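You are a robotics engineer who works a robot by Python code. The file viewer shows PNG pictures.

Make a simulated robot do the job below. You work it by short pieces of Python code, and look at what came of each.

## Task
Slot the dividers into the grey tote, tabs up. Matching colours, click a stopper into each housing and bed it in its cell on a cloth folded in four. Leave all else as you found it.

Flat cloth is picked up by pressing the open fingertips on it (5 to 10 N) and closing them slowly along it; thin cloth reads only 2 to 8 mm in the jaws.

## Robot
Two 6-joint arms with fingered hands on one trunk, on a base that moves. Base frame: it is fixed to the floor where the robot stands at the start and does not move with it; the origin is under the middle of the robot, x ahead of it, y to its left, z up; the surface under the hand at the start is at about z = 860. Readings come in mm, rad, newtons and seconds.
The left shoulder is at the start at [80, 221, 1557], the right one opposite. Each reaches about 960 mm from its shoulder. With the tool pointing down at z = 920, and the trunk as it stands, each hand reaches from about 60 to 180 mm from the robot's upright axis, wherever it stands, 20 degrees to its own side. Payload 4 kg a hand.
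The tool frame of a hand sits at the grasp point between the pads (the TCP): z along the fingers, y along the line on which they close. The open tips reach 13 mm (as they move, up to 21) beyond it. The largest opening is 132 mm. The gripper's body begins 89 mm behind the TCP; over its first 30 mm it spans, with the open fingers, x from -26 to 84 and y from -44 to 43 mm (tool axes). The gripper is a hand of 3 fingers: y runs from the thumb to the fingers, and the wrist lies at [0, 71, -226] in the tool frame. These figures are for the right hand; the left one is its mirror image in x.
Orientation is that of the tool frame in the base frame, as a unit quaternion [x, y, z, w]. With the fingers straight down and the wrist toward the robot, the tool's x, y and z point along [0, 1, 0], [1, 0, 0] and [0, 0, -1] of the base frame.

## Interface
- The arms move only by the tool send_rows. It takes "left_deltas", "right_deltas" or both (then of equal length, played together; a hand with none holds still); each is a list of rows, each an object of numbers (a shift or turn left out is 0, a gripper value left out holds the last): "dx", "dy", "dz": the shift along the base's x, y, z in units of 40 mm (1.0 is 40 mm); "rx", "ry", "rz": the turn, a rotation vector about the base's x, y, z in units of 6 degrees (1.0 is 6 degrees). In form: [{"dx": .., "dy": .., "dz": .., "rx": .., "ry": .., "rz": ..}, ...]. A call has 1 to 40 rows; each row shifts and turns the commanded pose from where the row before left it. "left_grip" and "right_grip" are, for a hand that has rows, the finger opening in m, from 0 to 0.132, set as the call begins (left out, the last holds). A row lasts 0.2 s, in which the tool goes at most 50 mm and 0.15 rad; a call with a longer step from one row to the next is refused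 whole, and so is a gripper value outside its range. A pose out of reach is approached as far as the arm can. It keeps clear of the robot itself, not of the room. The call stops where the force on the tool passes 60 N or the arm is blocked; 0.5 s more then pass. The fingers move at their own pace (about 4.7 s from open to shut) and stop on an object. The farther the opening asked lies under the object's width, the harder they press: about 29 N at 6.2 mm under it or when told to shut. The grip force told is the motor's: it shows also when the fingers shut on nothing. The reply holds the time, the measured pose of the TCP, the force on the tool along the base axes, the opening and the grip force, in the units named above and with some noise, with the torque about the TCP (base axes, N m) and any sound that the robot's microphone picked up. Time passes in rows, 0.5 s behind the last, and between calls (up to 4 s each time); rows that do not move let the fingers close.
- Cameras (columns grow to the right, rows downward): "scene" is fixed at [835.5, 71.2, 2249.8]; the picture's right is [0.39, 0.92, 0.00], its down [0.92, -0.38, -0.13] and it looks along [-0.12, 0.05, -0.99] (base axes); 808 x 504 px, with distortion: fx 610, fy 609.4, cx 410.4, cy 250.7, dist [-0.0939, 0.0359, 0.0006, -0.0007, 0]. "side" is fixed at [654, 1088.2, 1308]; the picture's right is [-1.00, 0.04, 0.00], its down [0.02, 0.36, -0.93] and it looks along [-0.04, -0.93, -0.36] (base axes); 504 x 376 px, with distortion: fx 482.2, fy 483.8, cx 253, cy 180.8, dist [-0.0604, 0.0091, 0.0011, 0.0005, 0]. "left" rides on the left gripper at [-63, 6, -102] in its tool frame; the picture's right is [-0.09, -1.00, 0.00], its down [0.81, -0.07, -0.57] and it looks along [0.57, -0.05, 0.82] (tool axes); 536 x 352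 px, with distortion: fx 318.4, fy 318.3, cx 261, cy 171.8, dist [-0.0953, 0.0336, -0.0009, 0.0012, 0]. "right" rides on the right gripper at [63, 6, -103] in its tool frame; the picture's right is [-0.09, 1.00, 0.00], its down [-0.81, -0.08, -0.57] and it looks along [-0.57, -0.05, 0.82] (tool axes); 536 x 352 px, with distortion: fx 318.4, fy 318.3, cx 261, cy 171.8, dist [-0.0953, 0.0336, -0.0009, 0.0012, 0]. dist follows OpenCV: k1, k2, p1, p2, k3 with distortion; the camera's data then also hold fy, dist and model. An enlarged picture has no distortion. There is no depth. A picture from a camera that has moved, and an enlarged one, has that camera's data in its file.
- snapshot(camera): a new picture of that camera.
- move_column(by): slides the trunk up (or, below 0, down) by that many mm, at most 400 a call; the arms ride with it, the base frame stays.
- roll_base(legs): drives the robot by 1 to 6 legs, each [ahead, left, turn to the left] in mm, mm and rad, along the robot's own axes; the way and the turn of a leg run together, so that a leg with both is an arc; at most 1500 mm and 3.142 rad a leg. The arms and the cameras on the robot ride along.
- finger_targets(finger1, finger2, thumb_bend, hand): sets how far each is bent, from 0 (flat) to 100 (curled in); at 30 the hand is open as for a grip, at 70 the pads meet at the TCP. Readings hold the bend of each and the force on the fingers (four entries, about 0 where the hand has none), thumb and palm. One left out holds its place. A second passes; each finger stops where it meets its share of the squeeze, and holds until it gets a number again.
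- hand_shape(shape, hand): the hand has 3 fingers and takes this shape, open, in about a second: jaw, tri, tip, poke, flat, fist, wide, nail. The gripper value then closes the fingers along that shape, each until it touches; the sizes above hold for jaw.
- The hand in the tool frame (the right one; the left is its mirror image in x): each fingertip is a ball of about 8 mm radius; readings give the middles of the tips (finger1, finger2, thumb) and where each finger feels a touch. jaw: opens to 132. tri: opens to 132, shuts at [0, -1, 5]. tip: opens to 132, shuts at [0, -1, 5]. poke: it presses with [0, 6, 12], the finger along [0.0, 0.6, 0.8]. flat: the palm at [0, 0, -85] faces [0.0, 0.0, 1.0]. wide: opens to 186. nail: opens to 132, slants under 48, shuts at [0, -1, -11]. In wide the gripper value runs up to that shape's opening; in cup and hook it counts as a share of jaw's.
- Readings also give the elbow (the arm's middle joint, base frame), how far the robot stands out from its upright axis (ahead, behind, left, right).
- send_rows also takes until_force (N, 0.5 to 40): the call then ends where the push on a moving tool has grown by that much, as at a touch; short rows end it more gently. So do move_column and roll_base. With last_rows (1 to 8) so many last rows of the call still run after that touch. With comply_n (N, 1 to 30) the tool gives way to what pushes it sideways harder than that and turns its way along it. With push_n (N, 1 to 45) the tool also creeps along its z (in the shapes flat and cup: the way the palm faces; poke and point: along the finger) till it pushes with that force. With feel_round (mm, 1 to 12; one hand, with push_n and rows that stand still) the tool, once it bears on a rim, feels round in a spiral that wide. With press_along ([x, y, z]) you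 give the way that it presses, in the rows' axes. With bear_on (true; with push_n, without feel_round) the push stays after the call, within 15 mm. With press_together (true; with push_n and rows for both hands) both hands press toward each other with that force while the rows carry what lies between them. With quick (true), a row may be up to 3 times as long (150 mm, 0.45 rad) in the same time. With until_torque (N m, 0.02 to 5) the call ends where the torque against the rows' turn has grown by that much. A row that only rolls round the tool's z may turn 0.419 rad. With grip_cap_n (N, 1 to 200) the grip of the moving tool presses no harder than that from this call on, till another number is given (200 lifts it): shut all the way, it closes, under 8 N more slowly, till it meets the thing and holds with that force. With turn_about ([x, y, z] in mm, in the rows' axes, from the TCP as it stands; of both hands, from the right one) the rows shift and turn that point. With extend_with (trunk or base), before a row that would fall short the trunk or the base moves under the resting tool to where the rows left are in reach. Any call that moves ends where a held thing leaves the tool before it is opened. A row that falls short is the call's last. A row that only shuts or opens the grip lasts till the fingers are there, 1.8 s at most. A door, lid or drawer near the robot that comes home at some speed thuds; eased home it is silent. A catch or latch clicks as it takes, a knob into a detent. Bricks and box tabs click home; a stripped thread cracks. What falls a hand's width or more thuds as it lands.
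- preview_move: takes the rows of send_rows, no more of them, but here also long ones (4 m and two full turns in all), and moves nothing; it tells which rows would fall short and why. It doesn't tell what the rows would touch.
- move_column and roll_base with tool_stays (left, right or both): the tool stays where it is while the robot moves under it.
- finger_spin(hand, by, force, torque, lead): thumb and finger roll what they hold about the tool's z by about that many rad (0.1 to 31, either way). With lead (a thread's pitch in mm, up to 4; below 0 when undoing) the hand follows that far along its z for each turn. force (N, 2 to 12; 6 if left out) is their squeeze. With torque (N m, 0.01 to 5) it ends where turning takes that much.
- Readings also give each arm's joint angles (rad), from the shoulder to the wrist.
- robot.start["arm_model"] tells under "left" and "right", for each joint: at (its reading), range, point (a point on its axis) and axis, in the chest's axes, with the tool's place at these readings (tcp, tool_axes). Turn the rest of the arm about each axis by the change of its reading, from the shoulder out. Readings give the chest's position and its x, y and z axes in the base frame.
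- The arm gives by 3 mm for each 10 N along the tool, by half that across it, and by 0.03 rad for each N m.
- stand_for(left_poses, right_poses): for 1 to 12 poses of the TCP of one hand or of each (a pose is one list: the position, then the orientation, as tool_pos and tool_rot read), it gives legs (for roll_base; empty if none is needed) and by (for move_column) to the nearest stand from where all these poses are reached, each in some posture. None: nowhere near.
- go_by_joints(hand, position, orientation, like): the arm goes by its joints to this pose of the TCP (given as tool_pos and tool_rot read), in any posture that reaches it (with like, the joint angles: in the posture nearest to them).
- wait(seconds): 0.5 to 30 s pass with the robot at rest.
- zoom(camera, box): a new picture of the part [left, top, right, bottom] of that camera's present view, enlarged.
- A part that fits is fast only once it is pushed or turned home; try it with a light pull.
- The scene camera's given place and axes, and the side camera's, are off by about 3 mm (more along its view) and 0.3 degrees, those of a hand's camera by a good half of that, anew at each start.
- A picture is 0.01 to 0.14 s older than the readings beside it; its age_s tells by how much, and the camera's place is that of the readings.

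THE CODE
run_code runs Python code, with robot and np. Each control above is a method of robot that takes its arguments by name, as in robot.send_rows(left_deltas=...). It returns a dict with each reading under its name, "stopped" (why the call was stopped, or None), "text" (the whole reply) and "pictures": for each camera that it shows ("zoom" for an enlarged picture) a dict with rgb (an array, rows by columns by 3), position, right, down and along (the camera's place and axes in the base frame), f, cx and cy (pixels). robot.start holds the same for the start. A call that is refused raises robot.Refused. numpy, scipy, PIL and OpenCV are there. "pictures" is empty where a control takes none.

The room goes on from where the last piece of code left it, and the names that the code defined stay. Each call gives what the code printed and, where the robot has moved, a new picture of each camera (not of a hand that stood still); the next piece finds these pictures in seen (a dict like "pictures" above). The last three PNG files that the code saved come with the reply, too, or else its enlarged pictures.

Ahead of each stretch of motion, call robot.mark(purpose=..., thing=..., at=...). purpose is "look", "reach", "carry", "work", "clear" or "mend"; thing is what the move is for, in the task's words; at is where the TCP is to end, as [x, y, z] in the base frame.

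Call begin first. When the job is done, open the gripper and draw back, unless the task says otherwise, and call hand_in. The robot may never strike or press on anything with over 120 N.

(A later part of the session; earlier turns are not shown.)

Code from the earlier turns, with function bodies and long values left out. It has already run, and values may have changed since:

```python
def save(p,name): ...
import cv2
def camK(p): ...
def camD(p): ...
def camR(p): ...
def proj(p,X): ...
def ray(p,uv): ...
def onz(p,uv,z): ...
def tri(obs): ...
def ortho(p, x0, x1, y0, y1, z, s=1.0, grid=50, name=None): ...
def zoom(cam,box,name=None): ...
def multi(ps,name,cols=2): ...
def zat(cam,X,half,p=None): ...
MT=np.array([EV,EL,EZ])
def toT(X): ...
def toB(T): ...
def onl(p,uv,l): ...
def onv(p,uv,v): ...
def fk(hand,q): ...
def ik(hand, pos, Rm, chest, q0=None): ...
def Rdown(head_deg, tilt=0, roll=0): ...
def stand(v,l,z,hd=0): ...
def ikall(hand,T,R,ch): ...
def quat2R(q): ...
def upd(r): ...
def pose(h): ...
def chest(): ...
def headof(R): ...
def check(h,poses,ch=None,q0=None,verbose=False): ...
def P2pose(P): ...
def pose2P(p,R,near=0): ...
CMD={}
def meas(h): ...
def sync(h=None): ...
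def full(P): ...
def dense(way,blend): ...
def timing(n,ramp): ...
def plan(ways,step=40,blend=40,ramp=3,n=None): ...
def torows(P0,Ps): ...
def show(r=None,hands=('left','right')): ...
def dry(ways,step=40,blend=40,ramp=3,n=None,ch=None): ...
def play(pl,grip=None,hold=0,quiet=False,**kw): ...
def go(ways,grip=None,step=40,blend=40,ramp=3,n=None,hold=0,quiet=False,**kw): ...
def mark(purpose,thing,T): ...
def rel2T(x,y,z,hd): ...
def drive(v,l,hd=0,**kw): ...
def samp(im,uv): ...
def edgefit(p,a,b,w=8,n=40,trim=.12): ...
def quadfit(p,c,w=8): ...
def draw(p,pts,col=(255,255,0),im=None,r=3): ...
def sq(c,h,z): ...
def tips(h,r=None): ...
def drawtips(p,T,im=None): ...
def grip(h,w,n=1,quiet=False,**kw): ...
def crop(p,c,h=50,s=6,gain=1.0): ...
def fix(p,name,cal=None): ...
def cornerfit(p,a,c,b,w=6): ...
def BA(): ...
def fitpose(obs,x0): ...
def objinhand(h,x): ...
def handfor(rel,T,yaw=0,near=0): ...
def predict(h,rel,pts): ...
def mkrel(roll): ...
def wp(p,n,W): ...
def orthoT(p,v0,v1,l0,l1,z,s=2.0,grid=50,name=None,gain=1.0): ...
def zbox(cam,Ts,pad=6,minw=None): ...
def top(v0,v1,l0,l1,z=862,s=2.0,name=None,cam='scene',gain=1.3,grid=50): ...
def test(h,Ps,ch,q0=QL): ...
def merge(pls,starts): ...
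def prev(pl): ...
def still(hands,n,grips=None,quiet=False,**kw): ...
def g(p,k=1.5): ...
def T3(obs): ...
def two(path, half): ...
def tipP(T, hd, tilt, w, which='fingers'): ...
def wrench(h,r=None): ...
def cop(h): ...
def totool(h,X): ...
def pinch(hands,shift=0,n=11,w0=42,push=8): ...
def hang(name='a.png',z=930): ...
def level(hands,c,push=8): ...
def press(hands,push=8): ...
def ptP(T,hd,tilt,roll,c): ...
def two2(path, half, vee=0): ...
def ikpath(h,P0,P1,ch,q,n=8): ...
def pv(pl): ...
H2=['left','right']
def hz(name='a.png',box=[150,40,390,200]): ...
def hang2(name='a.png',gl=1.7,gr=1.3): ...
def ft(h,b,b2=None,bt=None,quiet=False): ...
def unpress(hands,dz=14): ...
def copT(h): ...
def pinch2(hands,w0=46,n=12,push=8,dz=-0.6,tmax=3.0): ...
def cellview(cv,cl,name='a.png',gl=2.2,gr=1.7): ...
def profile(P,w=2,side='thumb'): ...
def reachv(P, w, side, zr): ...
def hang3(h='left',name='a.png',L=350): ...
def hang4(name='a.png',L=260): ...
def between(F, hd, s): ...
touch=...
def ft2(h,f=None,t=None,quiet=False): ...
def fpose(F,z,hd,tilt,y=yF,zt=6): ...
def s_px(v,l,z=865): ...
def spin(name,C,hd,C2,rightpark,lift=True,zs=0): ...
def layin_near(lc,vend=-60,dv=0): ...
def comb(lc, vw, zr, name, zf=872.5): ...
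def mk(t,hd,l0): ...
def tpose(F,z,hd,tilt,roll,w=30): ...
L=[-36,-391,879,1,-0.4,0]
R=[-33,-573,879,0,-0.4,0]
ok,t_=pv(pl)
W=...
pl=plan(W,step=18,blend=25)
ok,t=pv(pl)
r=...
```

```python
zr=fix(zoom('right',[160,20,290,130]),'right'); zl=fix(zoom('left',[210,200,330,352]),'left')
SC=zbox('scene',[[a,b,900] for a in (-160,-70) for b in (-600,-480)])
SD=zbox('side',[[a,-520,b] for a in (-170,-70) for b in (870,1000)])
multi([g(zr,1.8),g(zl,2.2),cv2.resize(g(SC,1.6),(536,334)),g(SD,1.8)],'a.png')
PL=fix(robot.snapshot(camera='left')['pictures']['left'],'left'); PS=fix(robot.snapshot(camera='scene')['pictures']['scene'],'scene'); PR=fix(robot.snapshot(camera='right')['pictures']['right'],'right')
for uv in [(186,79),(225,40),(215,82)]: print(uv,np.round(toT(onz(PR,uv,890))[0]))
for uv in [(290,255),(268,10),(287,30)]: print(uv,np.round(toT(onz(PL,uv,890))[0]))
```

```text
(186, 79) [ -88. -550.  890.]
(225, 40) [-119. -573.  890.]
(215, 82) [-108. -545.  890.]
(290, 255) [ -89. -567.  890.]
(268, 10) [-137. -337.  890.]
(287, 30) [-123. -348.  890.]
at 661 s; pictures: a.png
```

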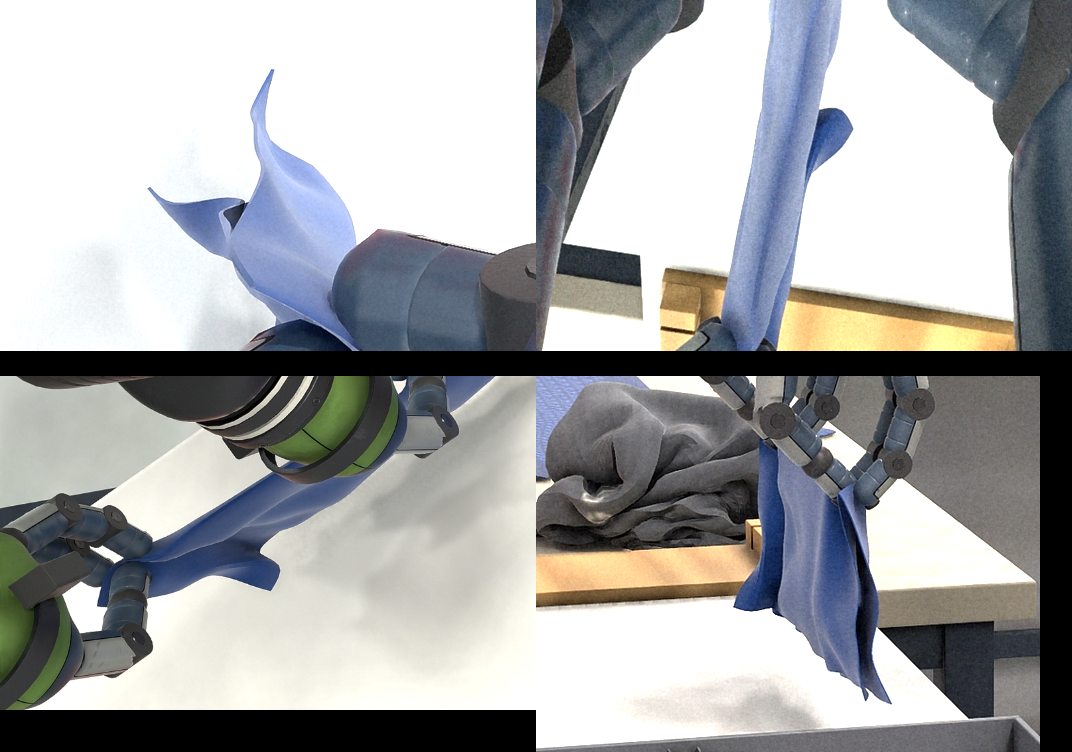

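```python
lc=-460
W=two([[-60,lc,1016,0,0],[32,lc,1008,-2,9]],94)
pl1=plan(W,step=24,blend=20)
keep=dict(CMD)
for h in H2: CMD[h]=pl1[h][-1].copy()
pl2=plan(two([[30,lc,1001,-3,11],[15,lc,984,-5,17],[-27,lc,944,-8,23],[-71,lc,905,-11,27],[-101,lc,890,-13,28],[-119,lc,889,-14,28]],94),step=18,blend=16)
CMD.update(keep)
pl={h:np.r_[pl1[h],pl1[h][-1:],pl2[h]] for h in H2}
ok,t=pv(pl); print(ok,t[:300],len(pl['left']))
if ok:
    mark('work','blue cloth',pl['left'][-1])
    r=play(pl,hold=1)
    top(-230,130,-660,-280,864,2.0,'a.png',gain=1.5)
    a=orthoT(fix(robot.snapshot(camera='left')['pictures']['left'],'left'),-200,100,-630,-300,866,1.7,50,None,1.8)
    b=orthoT(fix(robot.snapshot(camera='right')['pictures']['right'],'right'),-200,100,-630,-300,866,1.7,50,None,1.5)
    multi([a,b],'b.png')
```

```text
True every row is in reach
left fingertips at the last pose, as now bent (base frame): [[699.0, -464.0, 879.0], [699.0, -488.0, 878.0], [708.0, -476.0, 884.0]]
right fingertips at the last pose, as now bent (base frame): [[695.0, -677.0, 878.0], [696.0, -653.0, 877.0], [707.0, -665.0, 885.0]] 27
t 667.0 stopped None chestT [-455.7  -453.63 1556.8 ] hd 0.44
  left [ -97.11 -368.35  884.2   -14.07   27.56    0.05] F [-1.2  -1.16 -0.1 ] Tq [-0.14 -0.1  -0.06] w 0.0 g 24.5 q [-0.68 -0.52  0.    1.71 -1.45 -0.4  -1.52]
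  right [-142.59 -551.91  885.    -13.58   27.74    0.33] F [-0.11  2.59  0.6 ] Tq [-0.05 -0.08 -0.04] w 0.0 g 25.3 q [-1.16 -0.46  0.    1.68 -1.25 -1.3  -1.31]
  > left joints allow a turn about the tool's z of: [0.175, -5.76]
  > right joints allow a turn about the tool's z of: [4.712, -1.047]
at 667 s; pictures: scene, right, left, side, a.png, b.png
```

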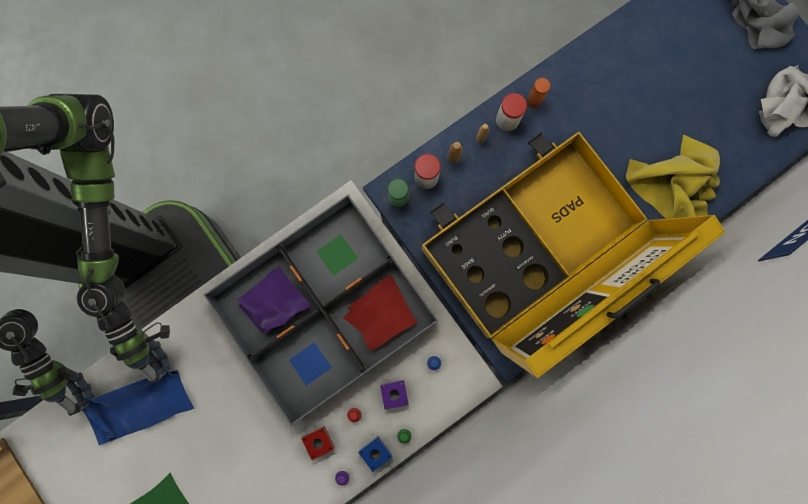

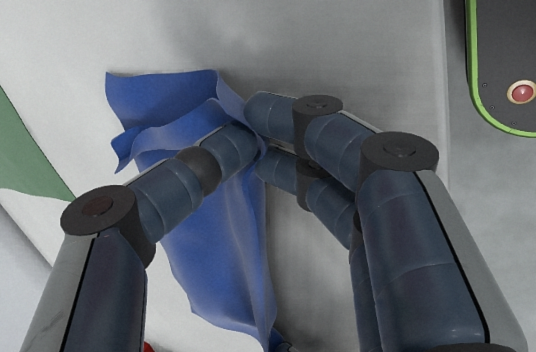

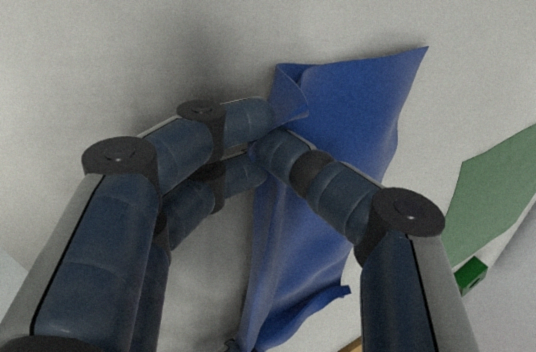

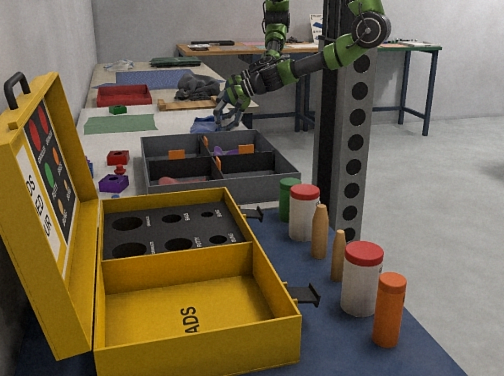

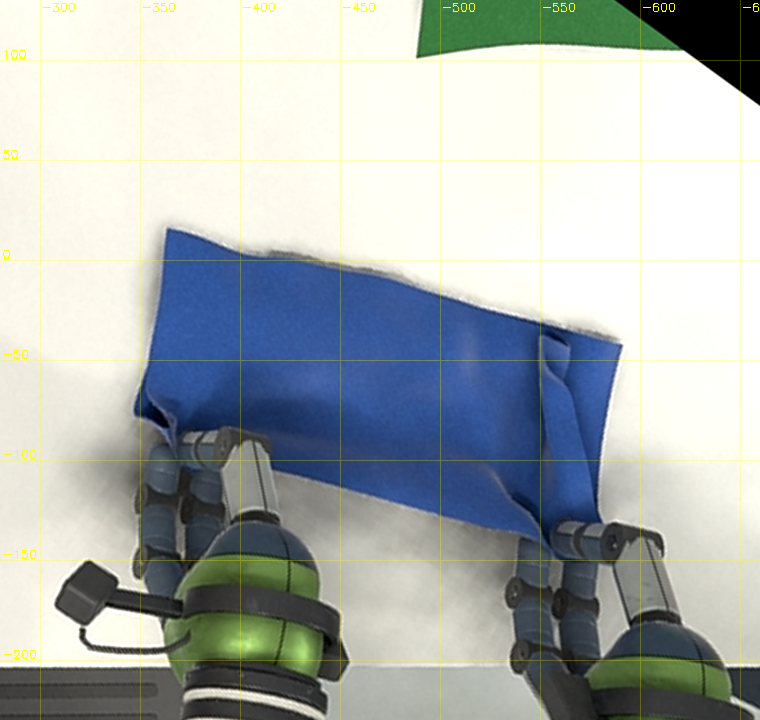

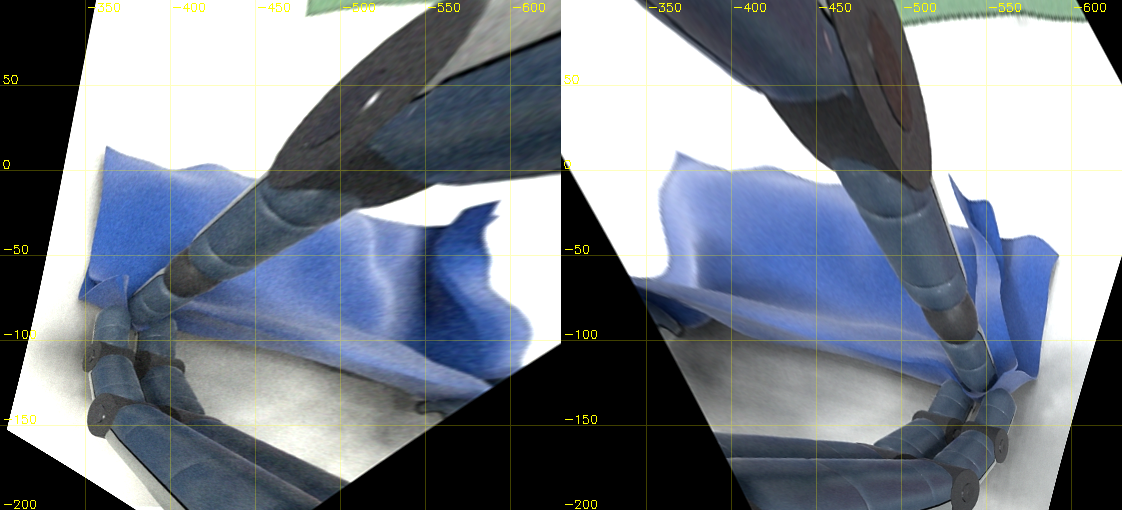

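```python
mark('clear','blue cloth',[-120,-365,915])
sync()
pl={}
for h in H2:
    P=CMD[h].copy(); d=np.array([np.cos(np.radians(P[3])),np.sin(np.radians(P[3]))])
    pl[h]=np.array([P+np.r_[-d*a,b,0,-c,0] for a,b,c in [(0,1,0),(1,3,0),(3,4,0),(7,6,1),(14,11,3),(21,19,7),(25,28,12),(25,36,16),(24,40,19)]])
ok,t=pv(pl); print(ok,t[:300])
if ok:
    r=play(pl,grip={'left':24,'right':24},hold=1)
    top(-200,60,-640,-300,864,2.6,'a.png',gain=1.5)
    zr=fix(zoom('right',[60,60,300,260]),'right'); zl=fix(zoom('left',[220,170,440,352]),'left')
    SD=zbox('side',[[a,-560,b] for a in (-170,0) for b in (850,930)])
    multi([g(zr,1.7),g(zl,2.1),g(SD,1.7)],'b.png')
```

```text
True every row is in reach
left fingertips at the last pose, as now bent (base frame): [[674.0, -463.0, 919.0], [673.0, -487.0, 919.0], [683.0, -475.0, 922.0]]
right fingertips at the last pose, as now bent (base frame): [[670.0, -677.0, 919.0], [670.0, -653.0, 918.0], [682.0, -665.0, 922.0]]
t 669.6 stopped None chestT [-455.82 -453.7  1556.8 ] hd 0.44
  left [-120.68 -361.98  924.1   -14.21    9.      0.17] F [-0.59  0.55 -1.5 ] Tq [-0.13 -0.15 -0.03] w 24.6 g 0.0 q [-0.59 -0.51  0.    1.97 -0.41 -0.68 -2.59]
  right [-166.68 -546.44  924.9   -13.72    8.76    0.29] F [-0.67 -0.66 -0.8 ] Tq [ 0.09 -0.18 -0.01] w 23.8 g 0.0 q [-0.95 -0.51  0.    1.97 -0.84 -1.23 -1.74]
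  > left joints allow a turn about the tool's z of: [0.175, -2.094]
  > right joints allow a turn about the tool's z of: [1.222, -0.873]
at 670 s; pictures: scene, right, left, side, a.png, b.png
```

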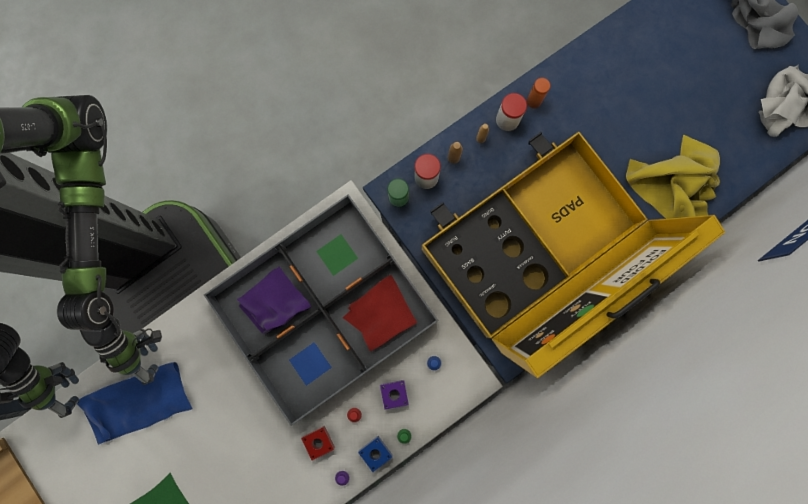

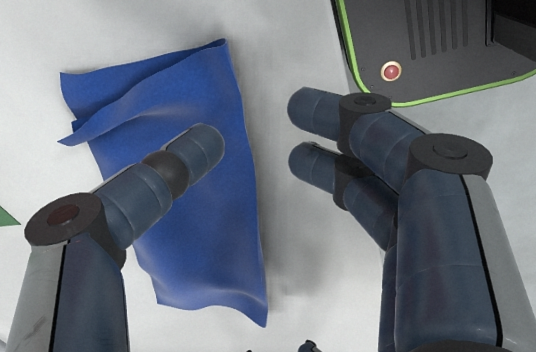

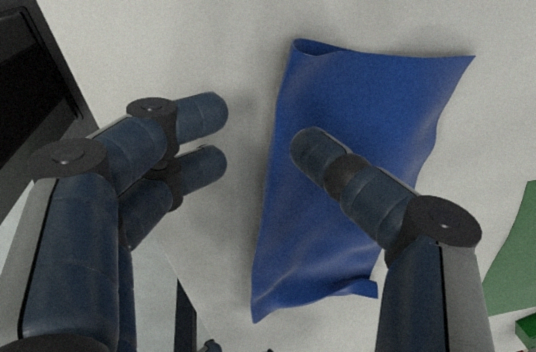

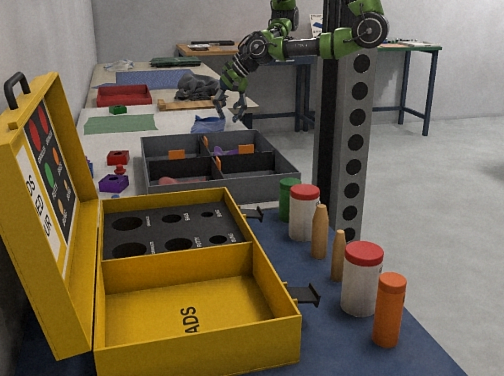

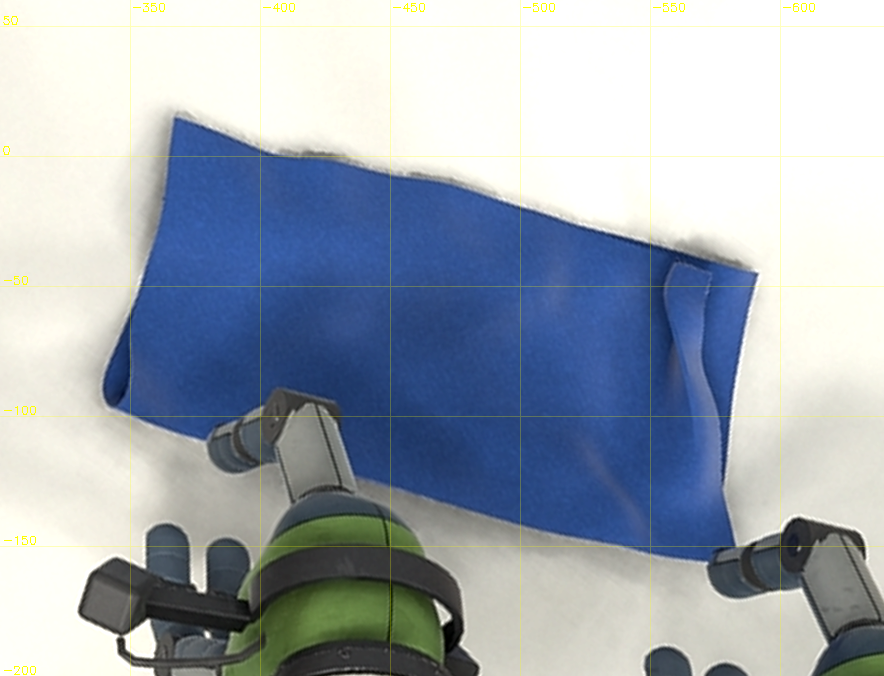

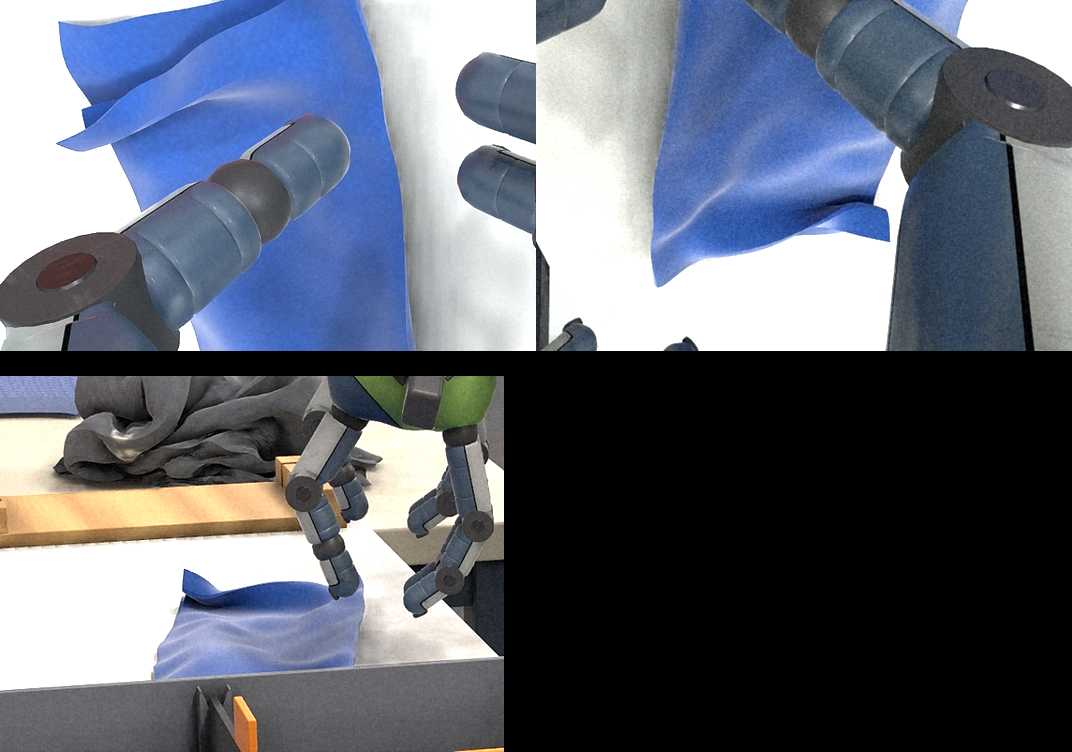

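```python
PLt=tpose((-26,-450),866,-10,-14,4.5,24); PRt=tpose((-49,-531),866,-14,-14,-4.5,24); print(PLt,PRt)
mark('reach','blue cloth',PLt)
sync()
pl=plan({'left':[PLt+[-25,25,32,0,8,-1],PLt+[0,0,14,0,0,0],PLt],'right':[PRt+[-30,-6,32,0,8,1],PRt+[0,0,14,0,0,0],PRt]},step=20,blend=10,n=12)
ok,t=pv(pl); print(ok,t[:300])
if ok:
    r=play(pl,hold=1,quiet=True)
    c=touch(['left'],8,5)
    zr=fix(zoom('right',[100,0,340,200]),'right')
    multi([g(zr,1.7),top(-170,40,-640,-380,864,1.7,gain=1.5)],'b.png')
    print(meas('right'))
```

```text
[ -44.58 -446.4   882.83  -10.    -14.      4.5 ] [ -67.44 -526.73  882.83  -14.    -14.     -4.5 ]
True every row is in reach
left fingertips at the last pose, as now bent (base frame): [[747.0, -530.0, 882.0], [749.0, -553.0, 884.0], [788.0, -539.0, 874.0]]
right fingertips at the last pose, as now bent (base frame): [[744.0, -634.0, 881.0], [745.0, -610.0, 883.0], [785.0, -623.0, 874.0]]
{'left': ('cop', np.float64(-34.0), 'F', np.float64(-8.6), array([ -44.58, -447.6 ,  879.2 ,   -9.94,  -13.78,    4.33]), 23.8)}
[ -67.26 -526.91  882.7   -13.86  -14.01   -4.34]
at 674 s; pictures: scene, right, left, side, b.png
```

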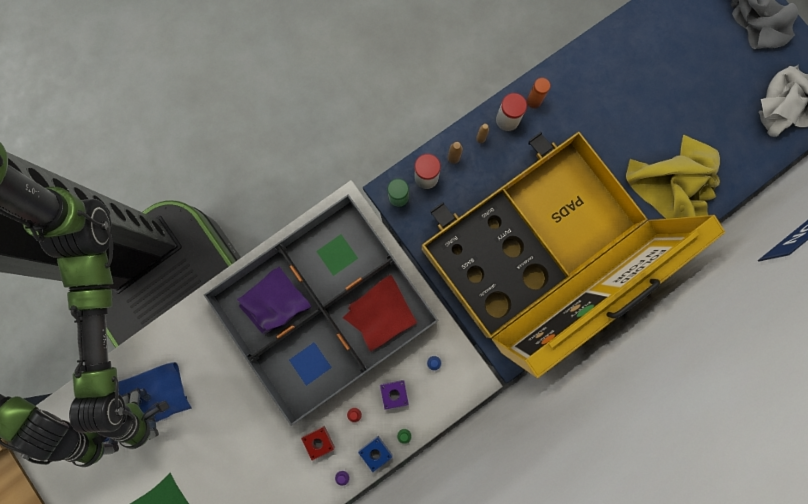

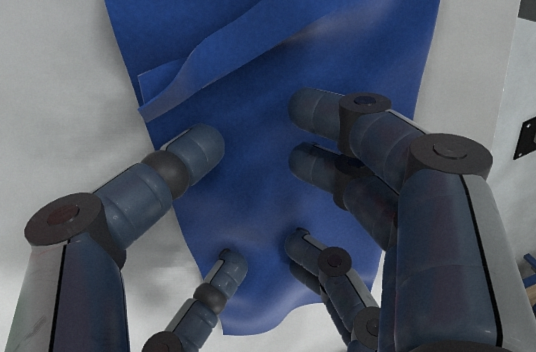

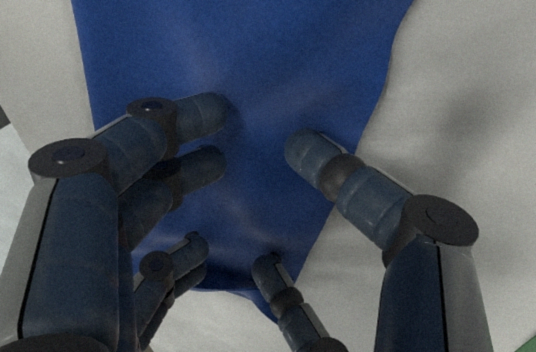

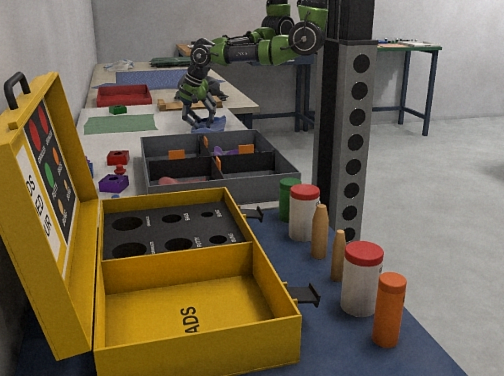

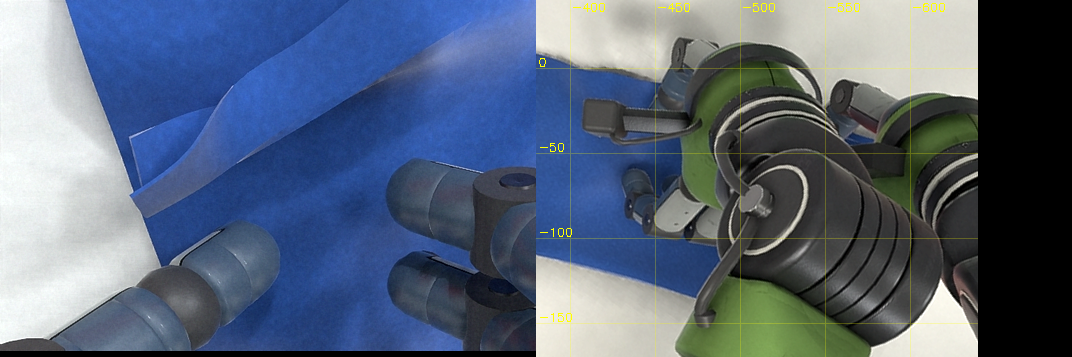

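```python
mark('work','blue cloth',PRt+[-13,-52,-4,0,0,0])
sync('right'); P=CMD['right'].copy(); P[2]=880.6
rows=[P,P+[0,-1,0,0,0,0]]+[P+np.array([-12.5,-51,0,0,0,0])*k for k in np.linspace(0.06,1,10)]
pl={'right':np.array(rows)}
ok,t=pv(pl); print(ok,t[:100])
r=play(pl,push_n=2.5,hold=1)
print(np.array(r['left_contact_force'])@MT.T)
zr=fix(zoom('right',[100,40,340,240]),'right')
multi([g(zr,1.7),top(-170,40,-640,-380,864,1.7,gain=1.5)],'b.png')
```

```text
True every row is in reach
right fingertips at the last pose, as now bent (base frame): [[744.0, -687.0, 
t 677.3 stopped None chestT [-456.3  -454.41 1556.9 ] hd 0.44
  right [ -78.96 -577.48  880.4   -13.76  -13.76   -4.59] F [0.89 2.46 5.7 ] Tq [ 0.08 -0.01  0.02] w 23.0 g 0.0 q [-0.28 -0.23  0.    1.72 -0.2  -1.06 -2.51]
  > right joints allow a turn about the tool's z of: [1.571, -0.349]
[-2.33 -5.1  10.2 ]
at 677 s; pictures: scene, right, side, b.png
```

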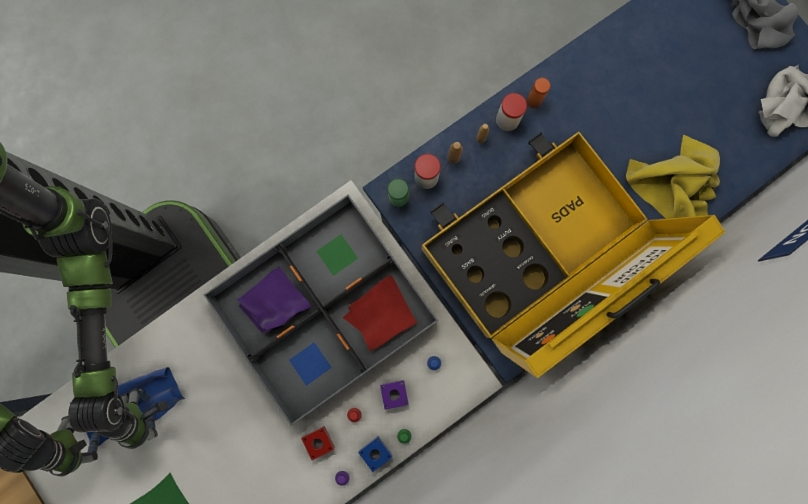

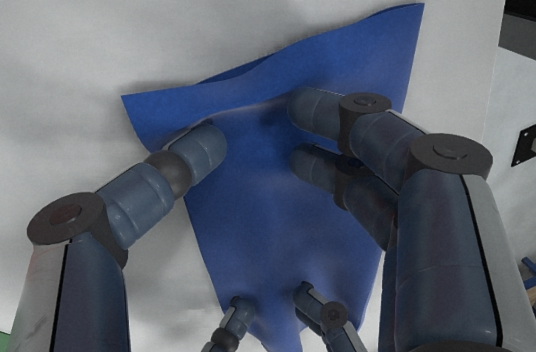

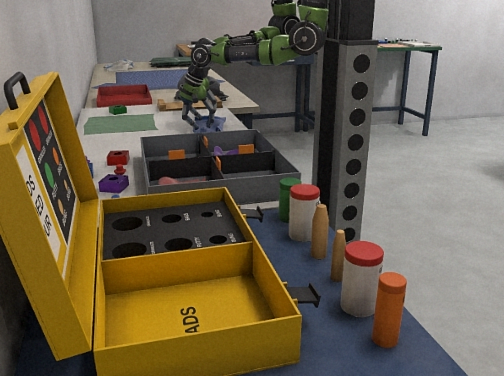

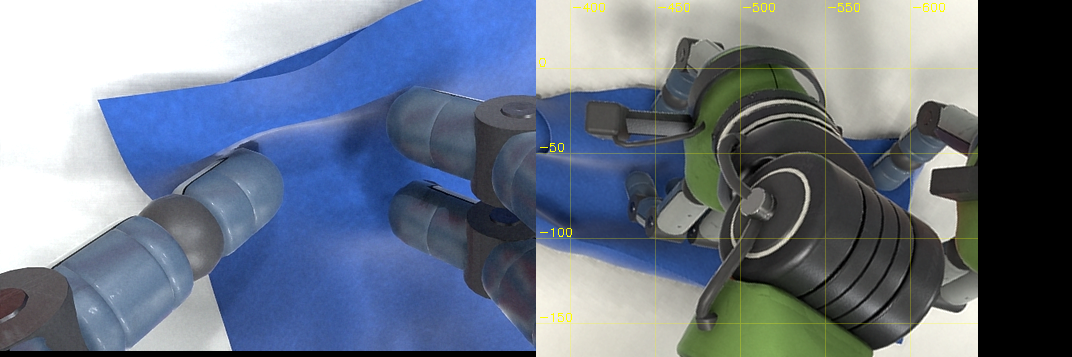

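```python
mark('clear','blue cloth',[-70,-690,930])
unpress(H2,14)
sync()
pl=plan({'left':[[-55,-462,915,15,-6,2],[-70,-478,918,45,-1,0]],'right':[[-78,-610,918,-16,-8,-2],[-70,-700,932,-22,-3,0]]},step=20,blend=12,n=9)
ok,t=pv(pl); print(ok,t[:200])
r=play(pl,grip={'left':92,'right':46},hold=1)
top(-200,60,-650,-310,864,2.6,'a.png',gain=1.5)
a=orthoT(fix(robot.snapshot(camera='left')['pictures']['left'],'left'),-200,60,-650,-330,866,1.7,50,None,1.8)
b=orthoT(fix(robot.snapshot(camera='right')['pictures']['right'],'right'),-200,60,-650,-330,866,1.7,50,None,1.5)
multi([a,b],'b.png')
```

```text
unpress None {'left': np.float64(889.7), 'right': np.float64(892.4)}
True every row is in reach
left fingertips at the last pose, as now bent (base frame): [[730.0, -588.0, 913.0], [751.0, -599.0, 913.0], [763.0, -557.0, 913.0]]
right fingertips at the last pose, as now ben
Traceback (most recent call last):
  File "code218", line 6, in <module>
    r=play(pl,grip={'left':92,'right':46},hold=1)
  File "code11", line 70, in play
    r=upd(robot.send_rows(**args,**kw))
          ~~~~~~~~~~~~~~~^^^^^^^^^^^^^
Refused: row 4 steps farther than a row can; nothing moved
at 678 s; pictures: scene, right, left, side
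```

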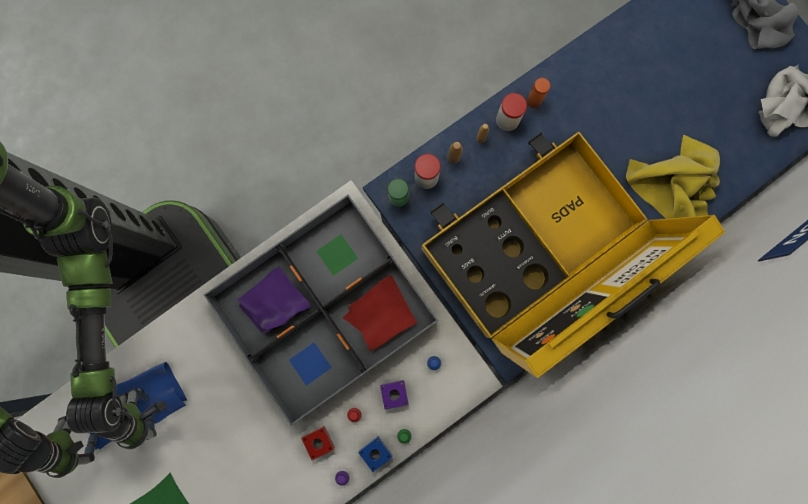

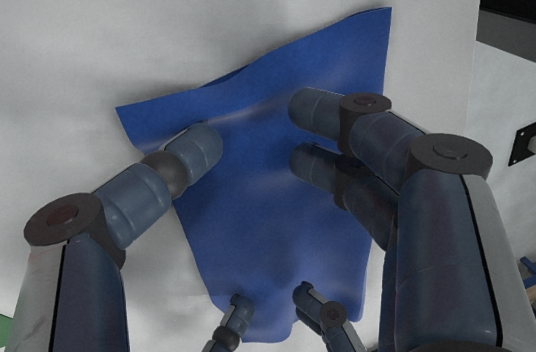

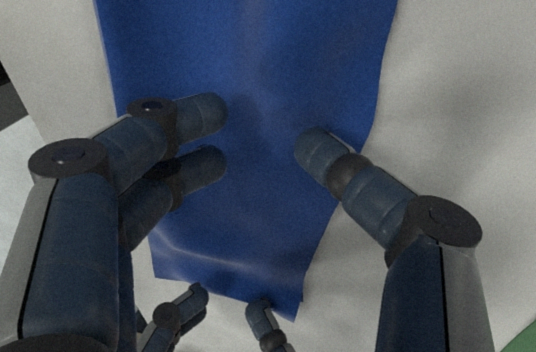

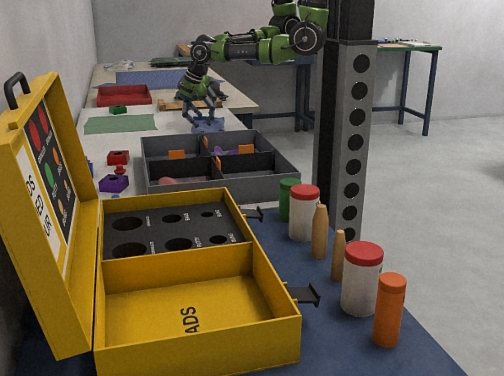

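```python
top(-200,60,-650,-310,864,2.6,'a.png',gain=1.5)
a=orthoT(fix(robot.snapshot(camera='left')['pictures']['left'],'left'),-200,60,-650,-330,866,1.7,50,None,1.8)
b=orthoT(fix(robot.snapshot(camera='right')['pictures']['right'],'right'),-200,60,-650,-330,866,1.7,50,None,1.5)
SD=zbox('side',[[a_,-400,b_] for a_ in (-150,30) for b_ in (850,930)])
multi([a,b,g(SD,1.7)],'b.png')
```

```text
at 678 s; pictures: a.png, b.png
```

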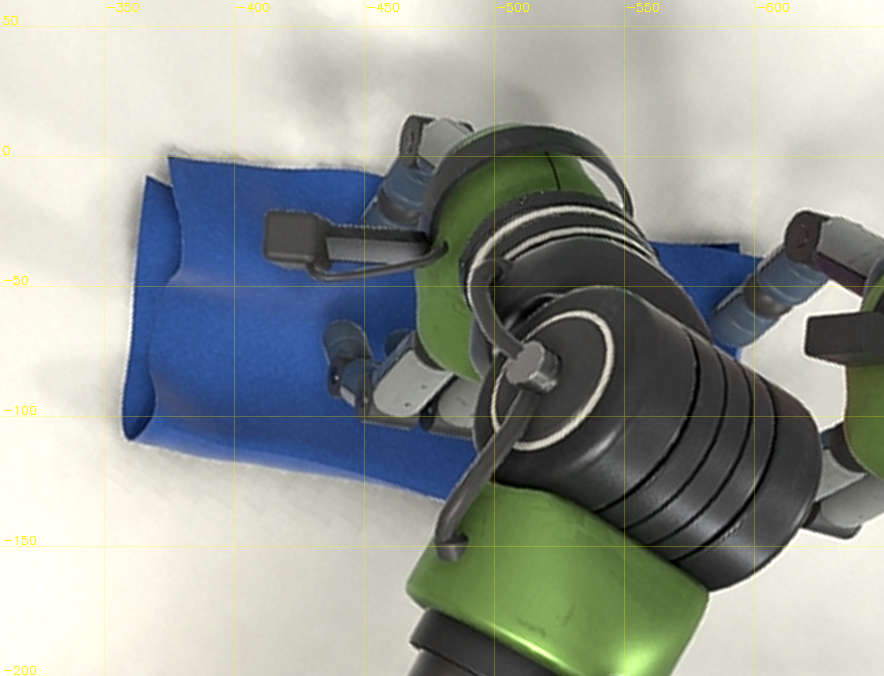

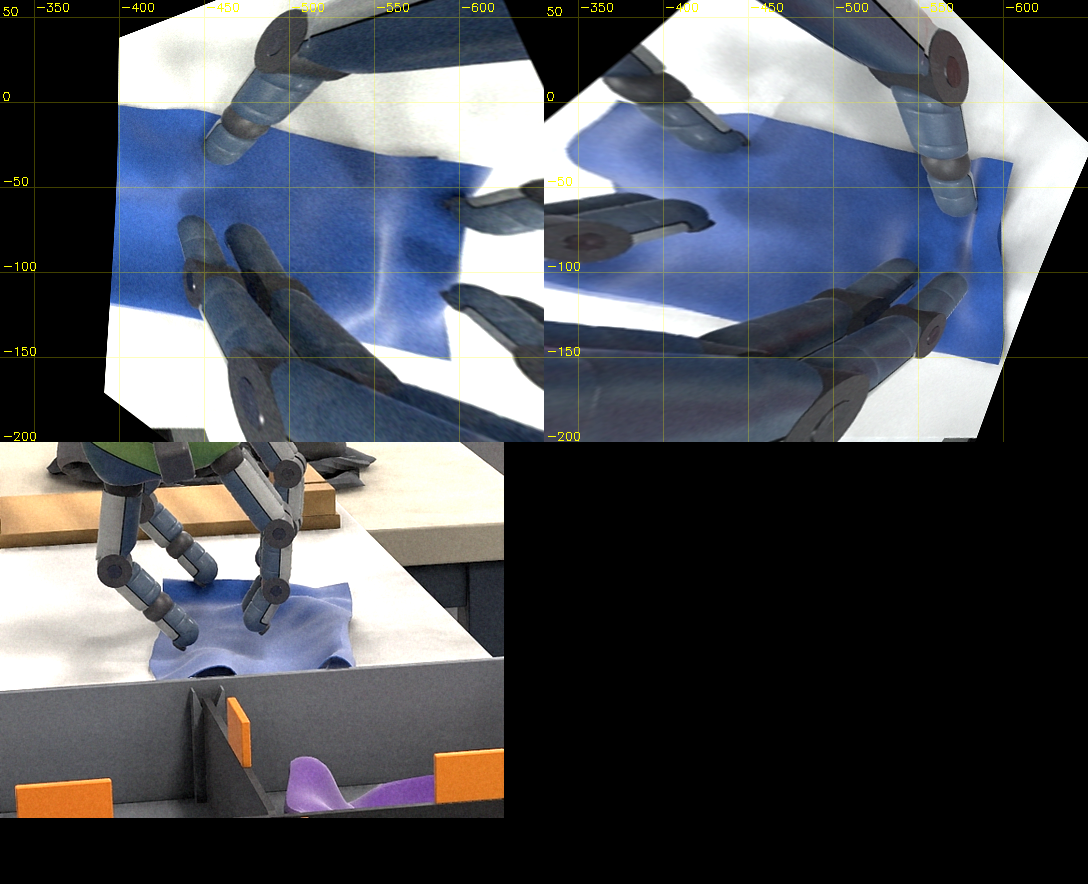

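```python
ok=spin('blue cloth',[-75,-481],80,[-45,-453],[-70,-700,932,-22,-3,0],lift=False,zs=4)
print(ok)
top(-210,110,-620,-300,864,2.6,'a.png',gain=1.5)
a=orthoT(fix(robot.snapshot(camera='left')['pictures']['left'],'left'),-200,110,-560,-340,866,1.7,50,None,1.8)
b=orthoT(fix(robot.snapshot(camera='right')['pictures']['right'],'right'),-200,110,-560,-340,866,1.7,50,None,1.5)
multi([a,b],'b.png')
```

```text
left rows 16 ik err 0.0 margin 0.15 [-0.83  0.16  0.    1.25 -0.55 -1.84 -0.96]
right rows 16 ik err 0.0 margin 0.31 [ 0.02 -0.34  0.    1.93 -0.27 -1.   -2.69]
every row is in reach
t 682.1 stopped None chestT [-454.25 -454.89 1556.8 ] hd 0.44
  left [ -74.41 -481.36  878.     79.84   -0.24    0.22] F [ 0.   0.  -0.8] Tq [ 0.02 -0.01  0.03] w 93.6 g 0.0 q [-0.84  0.16  0.    1.26 -0.56 -1.84 -0.95]
  right [ -69.76 -699.84  931.8   -21.93   -3.27   -0.24] F [0.31 0.03 0.4 ] Tq [-0.02  0.03  0.  ] w 44.5 g 0.0 q [ 0.02 -0.35  0.    1.94 -0.26 -1.   -2.7 ]
  > left joints allow a turn about the tool's z of: [1.92, -0.349]
  > right joints allow a turn about the tool's z of: [1.571, -0.175]
{'left': ('cop', np.float64(15.9), 'F', np.float64(-5.0), array([ -74.41, -481.36,  874.1 ,   79.84,   -0.35,    0.33]), 90.9)}
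max turn/row 6.141887260605046
left rows 16 ik err 0.0 margin 0.20 [-0.7  -0.08  0.    1.52 -0.52 -0.95 -2.25]
every row is in reach
t 687.7 stopped None chestT [-455.33 -454.23 1556.8 ] hd 0.44
  left [ -44.74 -453.11  874.2     0.24   -0.39   -0.13] F [-0.97  0.23  5.2 ] Tq [-0.07 -0.14  0.08] w 91.7 g 0.1 q [-0.71 -0.08  0.    1.52 -0.53 -0.96 -2.24]
  > left joints allow a turn about the tool's z of: [0.524, -2.094]
True
at 688 s; pictures: scene, right, left, side, a.png, b.png
```

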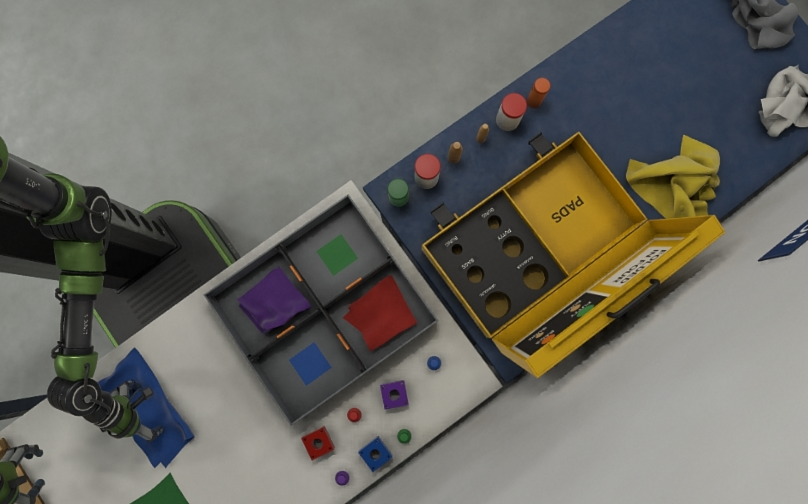

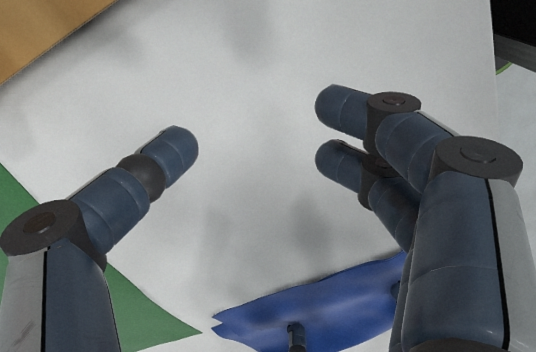

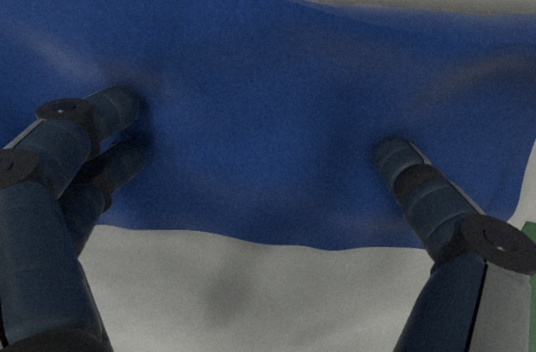

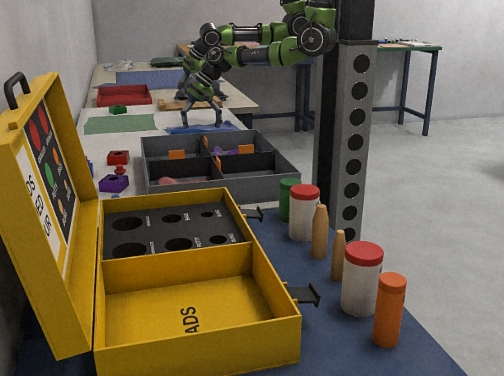

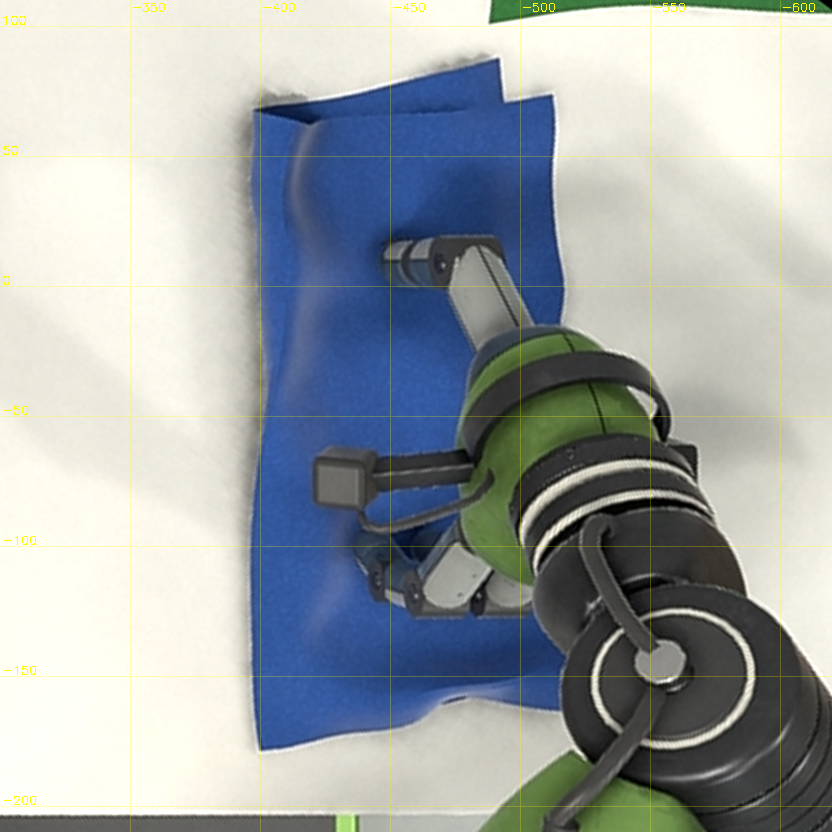

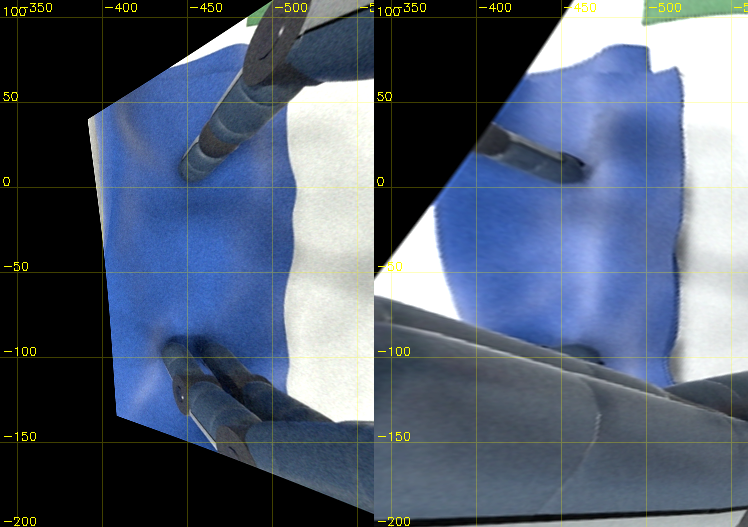

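```python
T_=two2([[-49,-451.5,880,1,-1.3,4.6]],36); L=np.array(T_['left'][0]); R=np.array(T_['right'][0]); print(L,R)
mark('reach','blue cloth',L)
unpress(['left'],18)
sync()
pl=plan({'left':[[-47,-430,904,1,-1,3],L+[0,0,20,0,0,0],L],'right':[[-58,-590,922,-8,-2,-2],R+[0,-6,26,0,0,0],R]},step=22,blend=14,n=15)
ok,t_=pv(pl); print(ok,t_[:300])
if ok:
    r=play(pl,grip={'left':46,'right':46},hold=1)
    a=orthoT(fix(robot.snapshot(camera='left')['pictures']['left'],'left'),-130,40,-540,-370,865,3,25,None,1.8)
    b=orthoT(fix(robot.snapshot(camera='right')['pictures']['right'],'right'),-130,40,-540,-370,864,3,25,None,1.5)
    multi([a,b],'b.png')
```

```text
[ -49.63 -415.51  880.      1.     -1.3     4.6 ] [ -48.37 -487.49  880.      1.     -1.3    -4.6 ]
unpress None {'left': np.float64(889.9)}
True every row is in reach
left fingertips at the last pose, as now bent (base frame): [[701.0, -513.0, 875.0], [707.0, -536.0, 877.0], [810.0, -498.0, 875.0]]
right fingertips at the last pose, as now bent (base frame): [[747.0, -599.0, 873.0], [741.0, -576.0, 875.0], [805.0, -573.0, 875.0]]
t 692.0 stopped None chestT [-454.37 -453.63 1556.8 ] hd 0.44
  left [ -49.48 -415.62  880.3     0.93   -1.11    4.35] F [-0.77 -0.23 -0.4 ] Tq [ 0.02 -0.14  0.02] w 45.2 g 0.0 q [-0.58 -0.17  0.    1.64 -0.4  -0.88 -2.37]
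  right [ -48.59 -487.75  879.6     0.7    -1.35   -4.33] F [-0.33 -0.54  0.6 ] Tq [ 0.07 -0.05 -0.01] w 44.5 g 0.1 q [-0.57 -0.17  0.    1.64 -0.38 -0.88 -2.4 ]
  > left joints allow a turn about the tool's z of: [0.349, -0.349]
  > right joints allow a turn about the tool's z of: [0.349, -0.349]
at 692 s; pictures: scene, right, left, side, b.png
```

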